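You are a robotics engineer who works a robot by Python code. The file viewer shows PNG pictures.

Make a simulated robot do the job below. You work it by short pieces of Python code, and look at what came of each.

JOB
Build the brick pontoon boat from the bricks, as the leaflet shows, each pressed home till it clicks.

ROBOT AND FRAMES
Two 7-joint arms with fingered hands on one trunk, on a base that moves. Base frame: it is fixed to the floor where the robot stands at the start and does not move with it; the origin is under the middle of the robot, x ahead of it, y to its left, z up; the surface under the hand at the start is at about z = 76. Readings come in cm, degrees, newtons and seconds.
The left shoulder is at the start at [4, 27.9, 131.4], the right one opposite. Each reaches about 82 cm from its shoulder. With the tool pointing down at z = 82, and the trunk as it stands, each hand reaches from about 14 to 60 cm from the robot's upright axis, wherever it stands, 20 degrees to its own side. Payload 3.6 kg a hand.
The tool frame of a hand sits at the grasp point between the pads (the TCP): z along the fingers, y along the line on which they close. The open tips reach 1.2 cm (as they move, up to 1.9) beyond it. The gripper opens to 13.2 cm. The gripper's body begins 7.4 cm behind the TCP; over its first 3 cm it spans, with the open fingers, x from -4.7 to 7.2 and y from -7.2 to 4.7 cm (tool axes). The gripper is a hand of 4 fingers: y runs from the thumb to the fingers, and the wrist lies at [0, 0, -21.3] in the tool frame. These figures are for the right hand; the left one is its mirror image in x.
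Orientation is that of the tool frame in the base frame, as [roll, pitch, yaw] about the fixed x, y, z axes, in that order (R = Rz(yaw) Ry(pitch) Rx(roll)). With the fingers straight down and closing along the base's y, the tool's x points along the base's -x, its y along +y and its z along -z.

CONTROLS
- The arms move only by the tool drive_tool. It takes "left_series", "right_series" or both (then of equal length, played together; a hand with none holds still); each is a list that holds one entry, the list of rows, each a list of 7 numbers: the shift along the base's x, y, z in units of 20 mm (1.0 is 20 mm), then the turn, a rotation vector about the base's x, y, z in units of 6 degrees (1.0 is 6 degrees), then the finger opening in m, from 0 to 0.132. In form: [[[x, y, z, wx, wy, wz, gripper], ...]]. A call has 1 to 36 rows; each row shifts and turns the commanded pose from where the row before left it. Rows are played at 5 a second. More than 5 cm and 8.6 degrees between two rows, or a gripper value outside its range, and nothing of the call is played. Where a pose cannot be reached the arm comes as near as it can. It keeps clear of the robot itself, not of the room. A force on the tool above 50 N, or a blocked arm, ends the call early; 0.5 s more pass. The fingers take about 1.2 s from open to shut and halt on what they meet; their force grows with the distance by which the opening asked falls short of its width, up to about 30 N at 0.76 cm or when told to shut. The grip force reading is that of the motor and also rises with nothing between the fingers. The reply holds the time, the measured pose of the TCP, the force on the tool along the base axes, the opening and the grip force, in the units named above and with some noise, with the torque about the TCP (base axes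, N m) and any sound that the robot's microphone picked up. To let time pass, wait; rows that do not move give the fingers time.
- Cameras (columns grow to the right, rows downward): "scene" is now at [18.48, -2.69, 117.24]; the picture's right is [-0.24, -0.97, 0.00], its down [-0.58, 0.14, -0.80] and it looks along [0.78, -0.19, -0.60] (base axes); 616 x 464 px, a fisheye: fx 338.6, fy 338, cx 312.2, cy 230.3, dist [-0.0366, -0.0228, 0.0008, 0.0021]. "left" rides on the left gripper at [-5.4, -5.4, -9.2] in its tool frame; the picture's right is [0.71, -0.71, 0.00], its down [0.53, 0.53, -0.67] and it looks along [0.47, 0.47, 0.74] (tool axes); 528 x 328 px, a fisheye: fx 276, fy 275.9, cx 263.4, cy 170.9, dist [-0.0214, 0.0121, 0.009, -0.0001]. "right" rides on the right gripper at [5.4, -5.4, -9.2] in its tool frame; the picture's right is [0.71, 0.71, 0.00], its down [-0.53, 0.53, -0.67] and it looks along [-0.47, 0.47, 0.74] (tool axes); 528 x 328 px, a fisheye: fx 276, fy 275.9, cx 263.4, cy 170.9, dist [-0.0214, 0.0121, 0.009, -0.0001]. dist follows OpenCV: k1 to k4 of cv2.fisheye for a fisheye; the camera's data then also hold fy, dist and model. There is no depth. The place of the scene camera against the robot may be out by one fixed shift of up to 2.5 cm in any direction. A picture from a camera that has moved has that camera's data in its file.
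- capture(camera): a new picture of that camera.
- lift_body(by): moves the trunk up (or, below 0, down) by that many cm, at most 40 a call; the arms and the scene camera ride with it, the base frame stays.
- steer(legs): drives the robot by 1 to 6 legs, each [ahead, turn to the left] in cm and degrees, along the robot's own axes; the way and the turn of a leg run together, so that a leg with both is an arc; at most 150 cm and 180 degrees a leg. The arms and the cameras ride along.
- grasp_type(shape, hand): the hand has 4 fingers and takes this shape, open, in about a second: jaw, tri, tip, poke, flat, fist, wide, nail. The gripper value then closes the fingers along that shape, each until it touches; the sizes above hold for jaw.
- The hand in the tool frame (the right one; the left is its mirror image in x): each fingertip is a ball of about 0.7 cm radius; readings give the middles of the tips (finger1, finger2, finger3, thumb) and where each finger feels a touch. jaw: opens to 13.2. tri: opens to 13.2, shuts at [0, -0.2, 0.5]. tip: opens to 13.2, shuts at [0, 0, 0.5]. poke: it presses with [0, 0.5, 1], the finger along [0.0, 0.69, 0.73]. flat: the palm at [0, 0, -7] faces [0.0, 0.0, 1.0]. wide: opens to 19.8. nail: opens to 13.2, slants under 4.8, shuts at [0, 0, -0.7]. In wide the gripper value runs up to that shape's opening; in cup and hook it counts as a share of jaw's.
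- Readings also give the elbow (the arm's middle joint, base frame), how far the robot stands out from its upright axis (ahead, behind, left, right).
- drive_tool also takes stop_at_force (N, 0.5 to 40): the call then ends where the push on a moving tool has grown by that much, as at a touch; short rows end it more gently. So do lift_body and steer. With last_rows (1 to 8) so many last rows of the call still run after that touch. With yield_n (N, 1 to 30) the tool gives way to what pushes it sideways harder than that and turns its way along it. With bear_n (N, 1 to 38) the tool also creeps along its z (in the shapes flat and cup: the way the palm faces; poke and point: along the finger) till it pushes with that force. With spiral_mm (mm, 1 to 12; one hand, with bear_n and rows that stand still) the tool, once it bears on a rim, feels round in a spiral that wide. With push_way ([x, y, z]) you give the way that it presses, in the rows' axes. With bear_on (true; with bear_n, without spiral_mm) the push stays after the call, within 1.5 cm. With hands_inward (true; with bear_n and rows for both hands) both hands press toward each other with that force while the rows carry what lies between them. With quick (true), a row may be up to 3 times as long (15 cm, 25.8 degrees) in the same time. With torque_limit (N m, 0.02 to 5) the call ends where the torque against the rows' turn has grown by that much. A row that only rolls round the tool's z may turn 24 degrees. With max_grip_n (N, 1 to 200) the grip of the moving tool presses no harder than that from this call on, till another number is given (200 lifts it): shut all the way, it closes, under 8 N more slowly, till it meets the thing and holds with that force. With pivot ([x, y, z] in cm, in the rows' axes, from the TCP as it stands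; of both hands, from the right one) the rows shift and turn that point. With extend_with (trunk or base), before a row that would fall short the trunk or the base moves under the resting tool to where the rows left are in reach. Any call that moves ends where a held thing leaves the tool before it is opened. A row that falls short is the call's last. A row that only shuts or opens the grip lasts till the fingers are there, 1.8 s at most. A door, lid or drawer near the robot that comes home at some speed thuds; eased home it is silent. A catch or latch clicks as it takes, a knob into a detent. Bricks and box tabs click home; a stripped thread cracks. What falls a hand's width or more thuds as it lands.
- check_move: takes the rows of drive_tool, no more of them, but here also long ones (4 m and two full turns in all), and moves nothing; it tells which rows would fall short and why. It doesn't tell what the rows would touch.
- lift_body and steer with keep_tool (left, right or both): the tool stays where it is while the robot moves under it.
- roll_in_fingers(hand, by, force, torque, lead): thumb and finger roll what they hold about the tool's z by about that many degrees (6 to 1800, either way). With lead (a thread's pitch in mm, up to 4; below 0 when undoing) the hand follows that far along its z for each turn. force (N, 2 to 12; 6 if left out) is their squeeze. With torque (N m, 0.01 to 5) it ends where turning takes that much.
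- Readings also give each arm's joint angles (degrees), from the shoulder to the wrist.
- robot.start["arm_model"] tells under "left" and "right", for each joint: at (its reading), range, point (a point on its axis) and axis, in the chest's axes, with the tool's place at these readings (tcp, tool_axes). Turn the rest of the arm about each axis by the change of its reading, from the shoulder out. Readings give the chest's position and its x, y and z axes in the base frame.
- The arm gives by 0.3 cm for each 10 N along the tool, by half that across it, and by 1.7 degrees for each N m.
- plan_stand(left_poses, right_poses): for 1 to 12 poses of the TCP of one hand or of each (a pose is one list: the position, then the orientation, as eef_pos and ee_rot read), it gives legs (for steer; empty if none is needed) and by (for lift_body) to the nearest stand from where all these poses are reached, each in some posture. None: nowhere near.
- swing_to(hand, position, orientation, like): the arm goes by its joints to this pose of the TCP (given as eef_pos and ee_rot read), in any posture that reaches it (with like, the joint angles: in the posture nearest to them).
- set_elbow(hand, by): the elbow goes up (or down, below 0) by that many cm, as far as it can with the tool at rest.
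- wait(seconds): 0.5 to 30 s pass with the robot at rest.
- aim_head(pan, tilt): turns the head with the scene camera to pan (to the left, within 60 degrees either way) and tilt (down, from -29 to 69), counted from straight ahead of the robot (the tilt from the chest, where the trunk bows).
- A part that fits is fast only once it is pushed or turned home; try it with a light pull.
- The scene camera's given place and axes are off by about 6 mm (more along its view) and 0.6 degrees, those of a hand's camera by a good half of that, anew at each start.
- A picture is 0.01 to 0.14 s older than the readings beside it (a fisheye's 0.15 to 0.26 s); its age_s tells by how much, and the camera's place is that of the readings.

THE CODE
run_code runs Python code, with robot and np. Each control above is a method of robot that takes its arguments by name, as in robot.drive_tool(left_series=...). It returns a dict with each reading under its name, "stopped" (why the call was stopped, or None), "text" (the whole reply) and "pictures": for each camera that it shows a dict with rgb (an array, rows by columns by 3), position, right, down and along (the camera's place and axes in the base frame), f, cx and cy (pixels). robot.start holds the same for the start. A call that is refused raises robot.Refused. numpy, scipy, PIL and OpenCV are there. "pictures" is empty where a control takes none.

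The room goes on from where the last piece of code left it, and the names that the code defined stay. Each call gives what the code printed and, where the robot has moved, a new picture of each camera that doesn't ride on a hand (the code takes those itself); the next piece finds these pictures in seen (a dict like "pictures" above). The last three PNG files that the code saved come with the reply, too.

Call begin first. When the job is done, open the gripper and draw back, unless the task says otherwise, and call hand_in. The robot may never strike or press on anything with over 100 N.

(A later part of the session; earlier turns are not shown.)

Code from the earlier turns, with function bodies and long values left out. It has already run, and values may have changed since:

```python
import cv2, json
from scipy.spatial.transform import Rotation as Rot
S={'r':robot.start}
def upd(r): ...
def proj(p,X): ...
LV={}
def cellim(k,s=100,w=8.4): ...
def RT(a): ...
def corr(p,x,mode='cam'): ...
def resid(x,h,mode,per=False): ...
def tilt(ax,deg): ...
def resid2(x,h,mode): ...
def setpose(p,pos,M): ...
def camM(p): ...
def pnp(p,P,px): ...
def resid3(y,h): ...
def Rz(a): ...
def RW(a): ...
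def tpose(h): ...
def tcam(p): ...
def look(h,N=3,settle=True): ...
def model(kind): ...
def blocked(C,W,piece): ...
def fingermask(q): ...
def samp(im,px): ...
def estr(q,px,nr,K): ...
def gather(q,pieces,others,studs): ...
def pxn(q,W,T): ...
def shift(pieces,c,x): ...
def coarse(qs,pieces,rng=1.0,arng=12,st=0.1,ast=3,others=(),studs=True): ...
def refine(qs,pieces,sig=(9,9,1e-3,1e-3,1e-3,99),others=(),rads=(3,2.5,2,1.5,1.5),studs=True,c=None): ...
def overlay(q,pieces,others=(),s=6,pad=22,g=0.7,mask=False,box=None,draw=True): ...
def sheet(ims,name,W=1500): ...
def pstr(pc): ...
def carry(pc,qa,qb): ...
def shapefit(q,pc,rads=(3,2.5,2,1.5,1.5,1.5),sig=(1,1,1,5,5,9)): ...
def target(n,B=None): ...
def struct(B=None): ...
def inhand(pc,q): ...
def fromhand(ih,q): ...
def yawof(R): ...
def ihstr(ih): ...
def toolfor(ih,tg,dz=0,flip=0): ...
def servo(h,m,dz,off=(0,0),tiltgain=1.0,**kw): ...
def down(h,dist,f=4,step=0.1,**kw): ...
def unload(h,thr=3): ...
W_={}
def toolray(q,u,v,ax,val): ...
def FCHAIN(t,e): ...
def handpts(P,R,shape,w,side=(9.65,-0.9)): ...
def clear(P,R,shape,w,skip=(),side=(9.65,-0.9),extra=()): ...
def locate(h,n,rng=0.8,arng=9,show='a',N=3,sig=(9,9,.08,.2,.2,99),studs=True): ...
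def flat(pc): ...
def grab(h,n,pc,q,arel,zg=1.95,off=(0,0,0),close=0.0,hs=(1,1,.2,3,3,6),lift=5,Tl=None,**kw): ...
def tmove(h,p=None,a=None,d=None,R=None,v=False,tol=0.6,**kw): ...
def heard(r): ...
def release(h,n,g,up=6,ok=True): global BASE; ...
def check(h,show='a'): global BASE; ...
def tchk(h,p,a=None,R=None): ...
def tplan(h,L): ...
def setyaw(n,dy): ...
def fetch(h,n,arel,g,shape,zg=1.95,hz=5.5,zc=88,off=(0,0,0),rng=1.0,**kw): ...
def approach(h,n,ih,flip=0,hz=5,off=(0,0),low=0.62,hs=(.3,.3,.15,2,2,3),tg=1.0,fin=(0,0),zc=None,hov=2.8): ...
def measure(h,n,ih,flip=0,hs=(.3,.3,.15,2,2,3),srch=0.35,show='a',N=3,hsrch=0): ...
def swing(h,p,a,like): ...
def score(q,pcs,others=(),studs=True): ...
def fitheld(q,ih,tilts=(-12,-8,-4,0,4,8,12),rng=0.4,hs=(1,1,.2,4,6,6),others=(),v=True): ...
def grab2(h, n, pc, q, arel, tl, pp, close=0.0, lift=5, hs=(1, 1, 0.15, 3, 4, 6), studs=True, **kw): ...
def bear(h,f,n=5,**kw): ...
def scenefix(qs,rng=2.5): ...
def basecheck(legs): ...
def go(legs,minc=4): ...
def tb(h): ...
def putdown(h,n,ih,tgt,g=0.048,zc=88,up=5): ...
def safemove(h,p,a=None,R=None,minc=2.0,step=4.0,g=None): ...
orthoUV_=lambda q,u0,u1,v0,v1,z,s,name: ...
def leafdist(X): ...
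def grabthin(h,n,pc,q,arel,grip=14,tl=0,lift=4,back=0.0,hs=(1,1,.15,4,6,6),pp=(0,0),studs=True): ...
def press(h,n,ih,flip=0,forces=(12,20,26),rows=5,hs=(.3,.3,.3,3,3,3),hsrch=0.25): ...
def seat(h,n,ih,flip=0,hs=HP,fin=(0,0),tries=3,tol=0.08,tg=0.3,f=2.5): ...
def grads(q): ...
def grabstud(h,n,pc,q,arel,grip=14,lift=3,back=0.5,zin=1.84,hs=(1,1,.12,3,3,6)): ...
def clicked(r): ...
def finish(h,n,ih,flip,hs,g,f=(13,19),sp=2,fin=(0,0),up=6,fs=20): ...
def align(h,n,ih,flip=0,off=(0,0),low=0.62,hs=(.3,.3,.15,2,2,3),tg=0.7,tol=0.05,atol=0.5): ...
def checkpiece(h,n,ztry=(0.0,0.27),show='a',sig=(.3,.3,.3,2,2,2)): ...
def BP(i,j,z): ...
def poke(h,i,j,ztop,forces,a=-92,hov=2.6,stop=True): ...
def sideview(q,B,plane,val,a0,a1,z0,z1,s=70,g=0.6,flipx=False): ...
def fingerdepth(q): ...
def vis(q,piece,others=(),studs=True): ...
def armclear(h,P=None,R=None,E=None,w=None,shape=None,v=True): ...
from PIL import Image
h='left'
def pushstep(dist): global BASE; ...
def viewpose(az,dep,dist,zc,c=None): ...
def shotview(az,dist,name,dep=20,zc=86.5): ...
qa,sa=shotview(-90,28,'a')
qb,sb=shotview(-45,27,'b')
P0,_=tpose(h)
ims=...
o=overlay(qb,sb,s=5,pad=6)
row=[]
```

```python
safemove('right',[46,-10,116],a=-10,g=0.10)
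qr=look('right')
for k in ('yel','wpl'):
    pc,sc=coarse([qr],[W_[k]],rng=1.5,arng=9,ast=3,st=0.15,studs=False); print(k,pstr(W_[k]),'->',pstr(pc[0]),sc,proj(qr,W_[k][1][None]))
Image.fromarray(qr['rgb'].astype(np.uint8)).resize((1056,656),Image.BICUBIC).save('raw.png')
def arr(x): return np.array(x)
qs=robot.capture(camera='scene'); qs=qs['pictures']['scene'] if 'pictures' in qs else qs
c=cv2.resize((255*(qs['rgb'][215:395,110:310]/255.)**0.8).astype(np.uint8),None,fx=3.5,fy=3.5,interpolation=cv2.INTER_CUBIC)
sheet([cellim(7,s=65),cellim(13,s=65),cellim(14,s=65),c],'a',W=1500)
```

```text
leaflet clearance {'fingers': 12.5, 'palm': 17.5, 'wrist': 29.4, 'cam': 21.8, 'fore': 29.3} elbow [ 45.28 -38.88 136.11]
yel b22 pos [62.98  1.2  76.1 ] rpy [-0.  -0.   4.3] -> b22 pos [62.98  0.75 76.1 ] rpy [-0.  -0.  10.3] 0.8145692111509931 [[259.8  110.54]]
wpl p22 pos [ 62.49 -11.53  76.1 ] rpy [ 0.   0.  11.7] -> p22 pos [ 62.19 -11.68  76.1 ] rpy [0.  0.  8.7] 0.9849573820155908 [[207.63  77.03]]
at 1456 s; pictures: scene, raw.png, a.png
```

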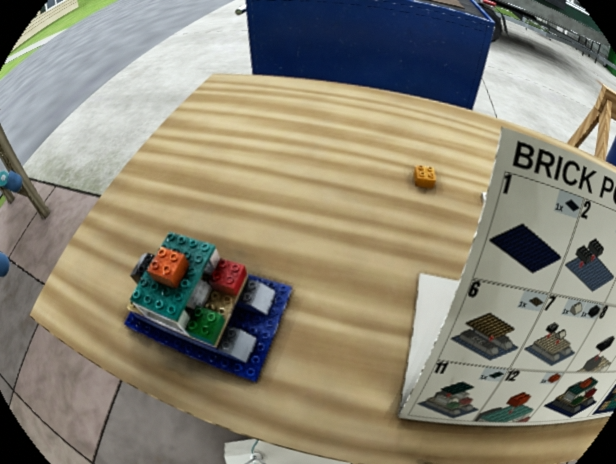

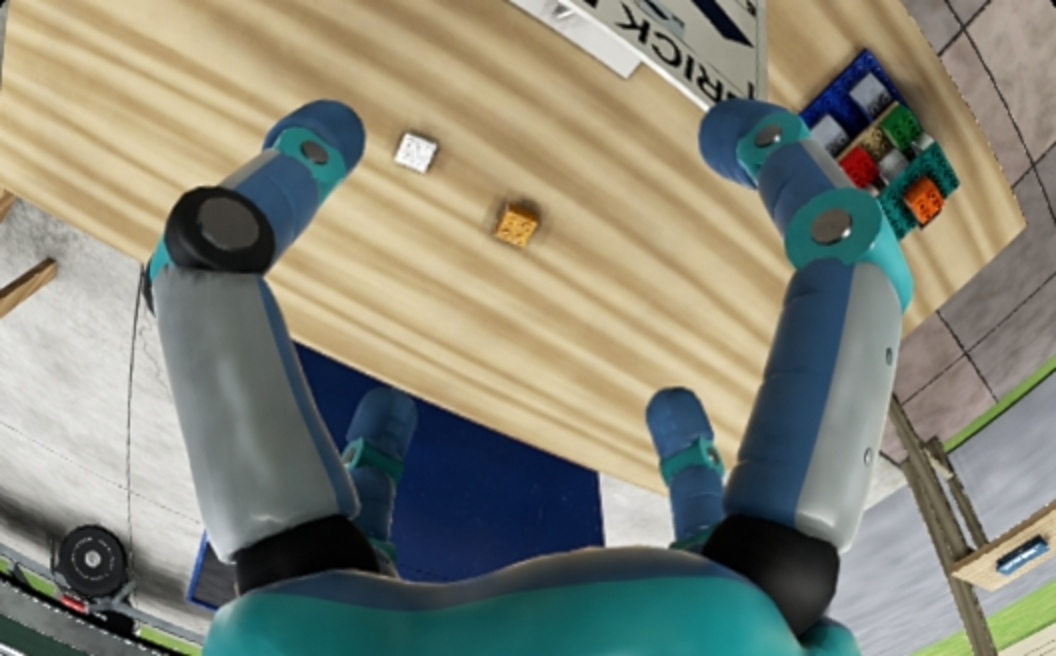

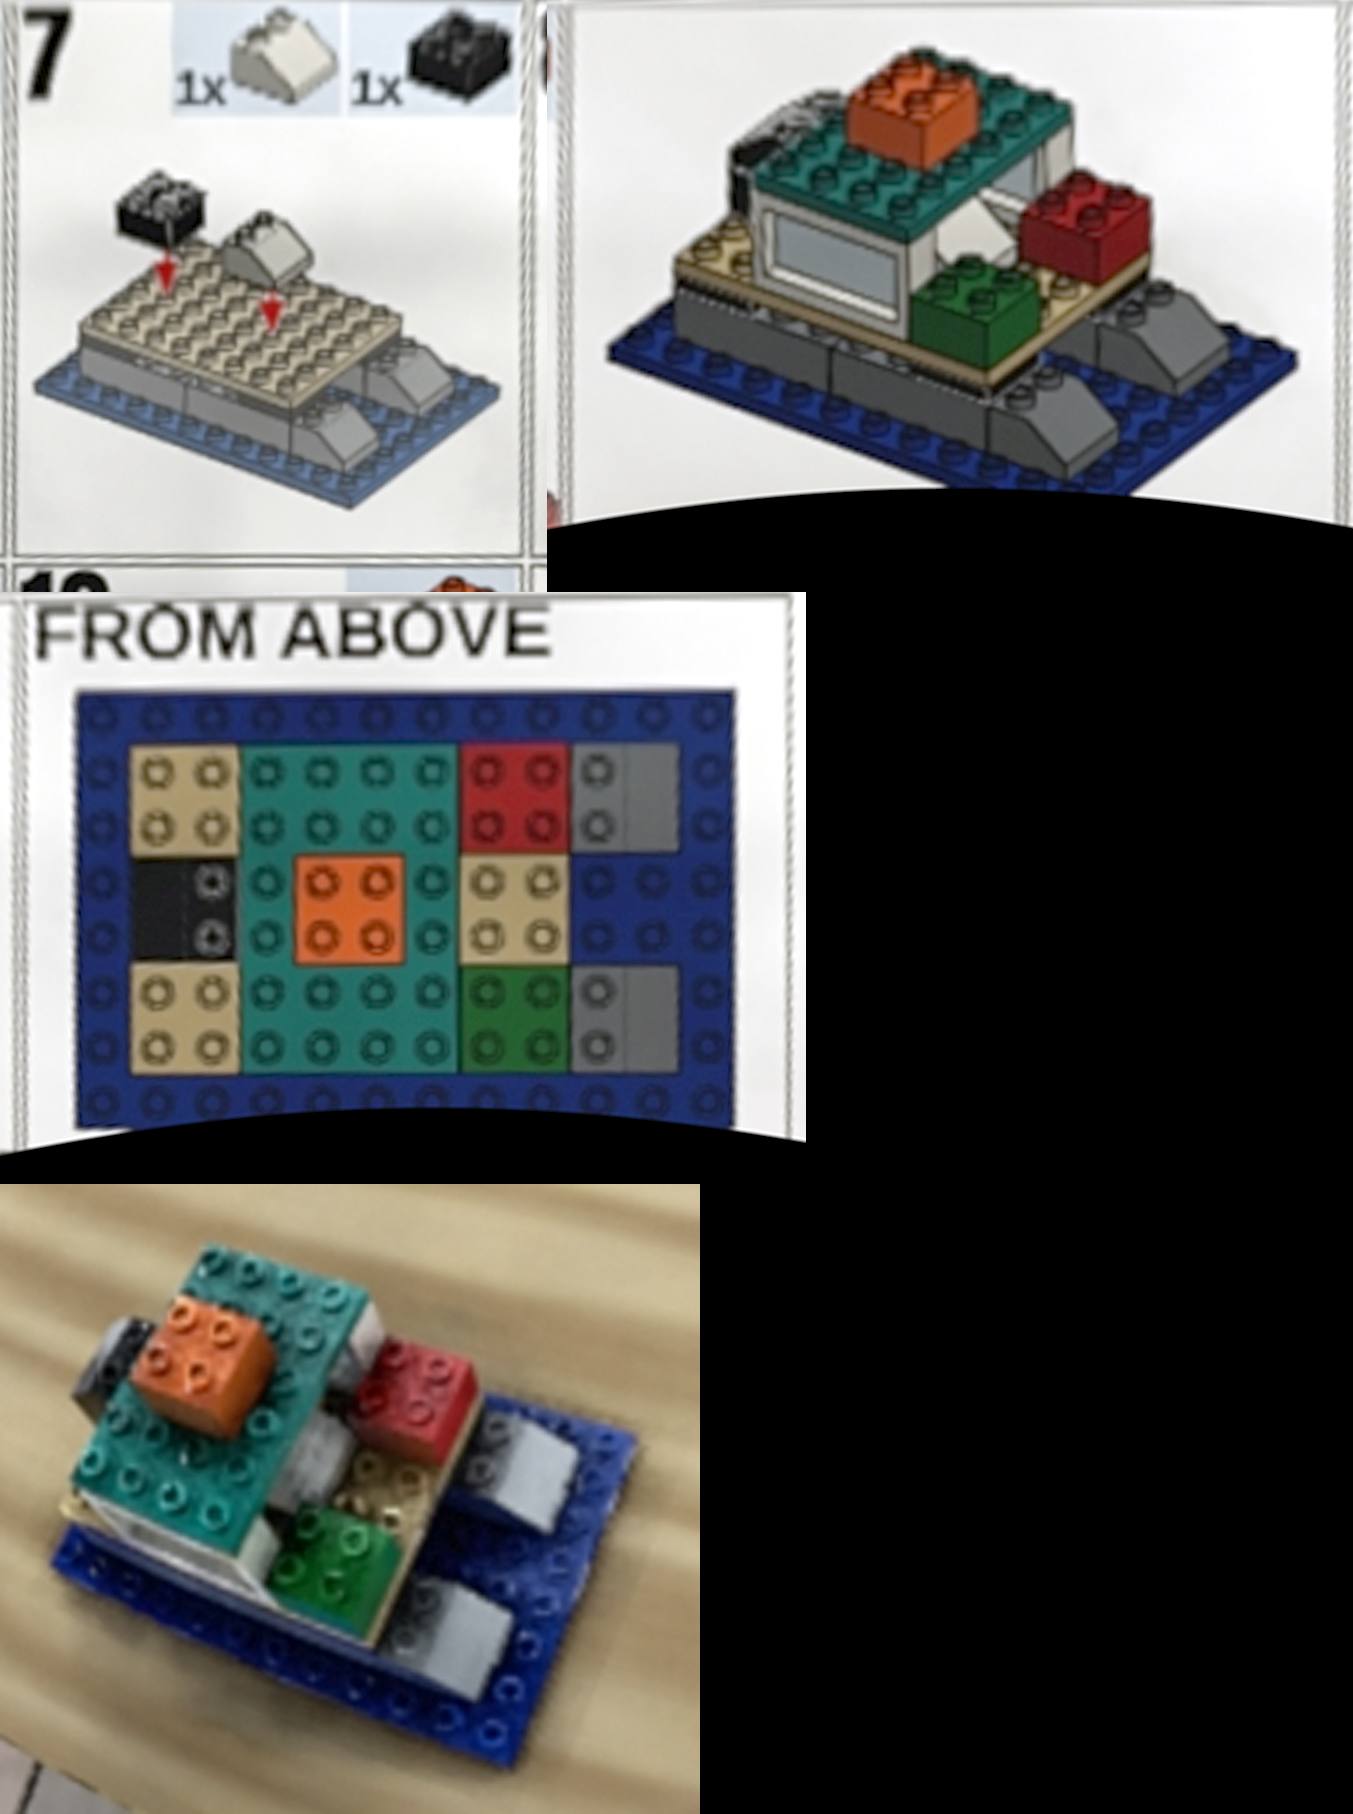

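```python
tmove('left',d=[0,0,8]); tmove('left',[21,48,109],a=150); tb('left'); tb('right'); upd(robot.wait(seconds=1.0))
print(S['r']['left_grip_width'],S['r']['right_grip_width'])
```

```text
left t 1458.5 T [ 21.15  48.41 108.99] rpy [  0.5  -0.3 149.7] F [0.1 0.  0.5] M [-0.04  0.02  0.03] w 12.56 gf 0.1 
right t 1458.5 T [ 45.84 -10.02 115.98] rpy [-0.1 -0.1 -9.9] F [ 0.4 -0.7 -0.6] M [ 0.   -0.03 -0.01] w 9.84 gf 0.1 
12.56 9.84
at 1459 s; pictures: scene
```

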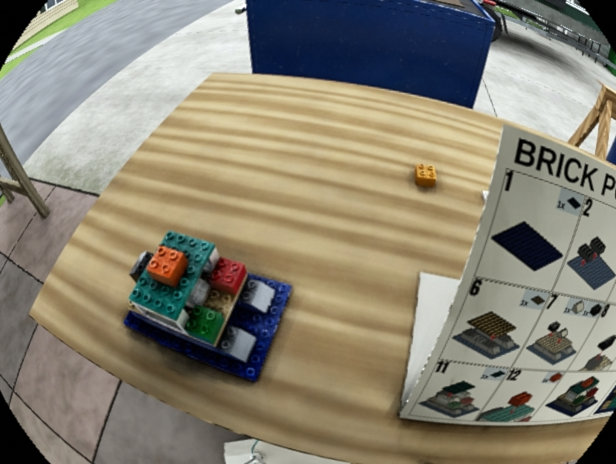

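Request:
hand_in()

```text
Handed in.
```

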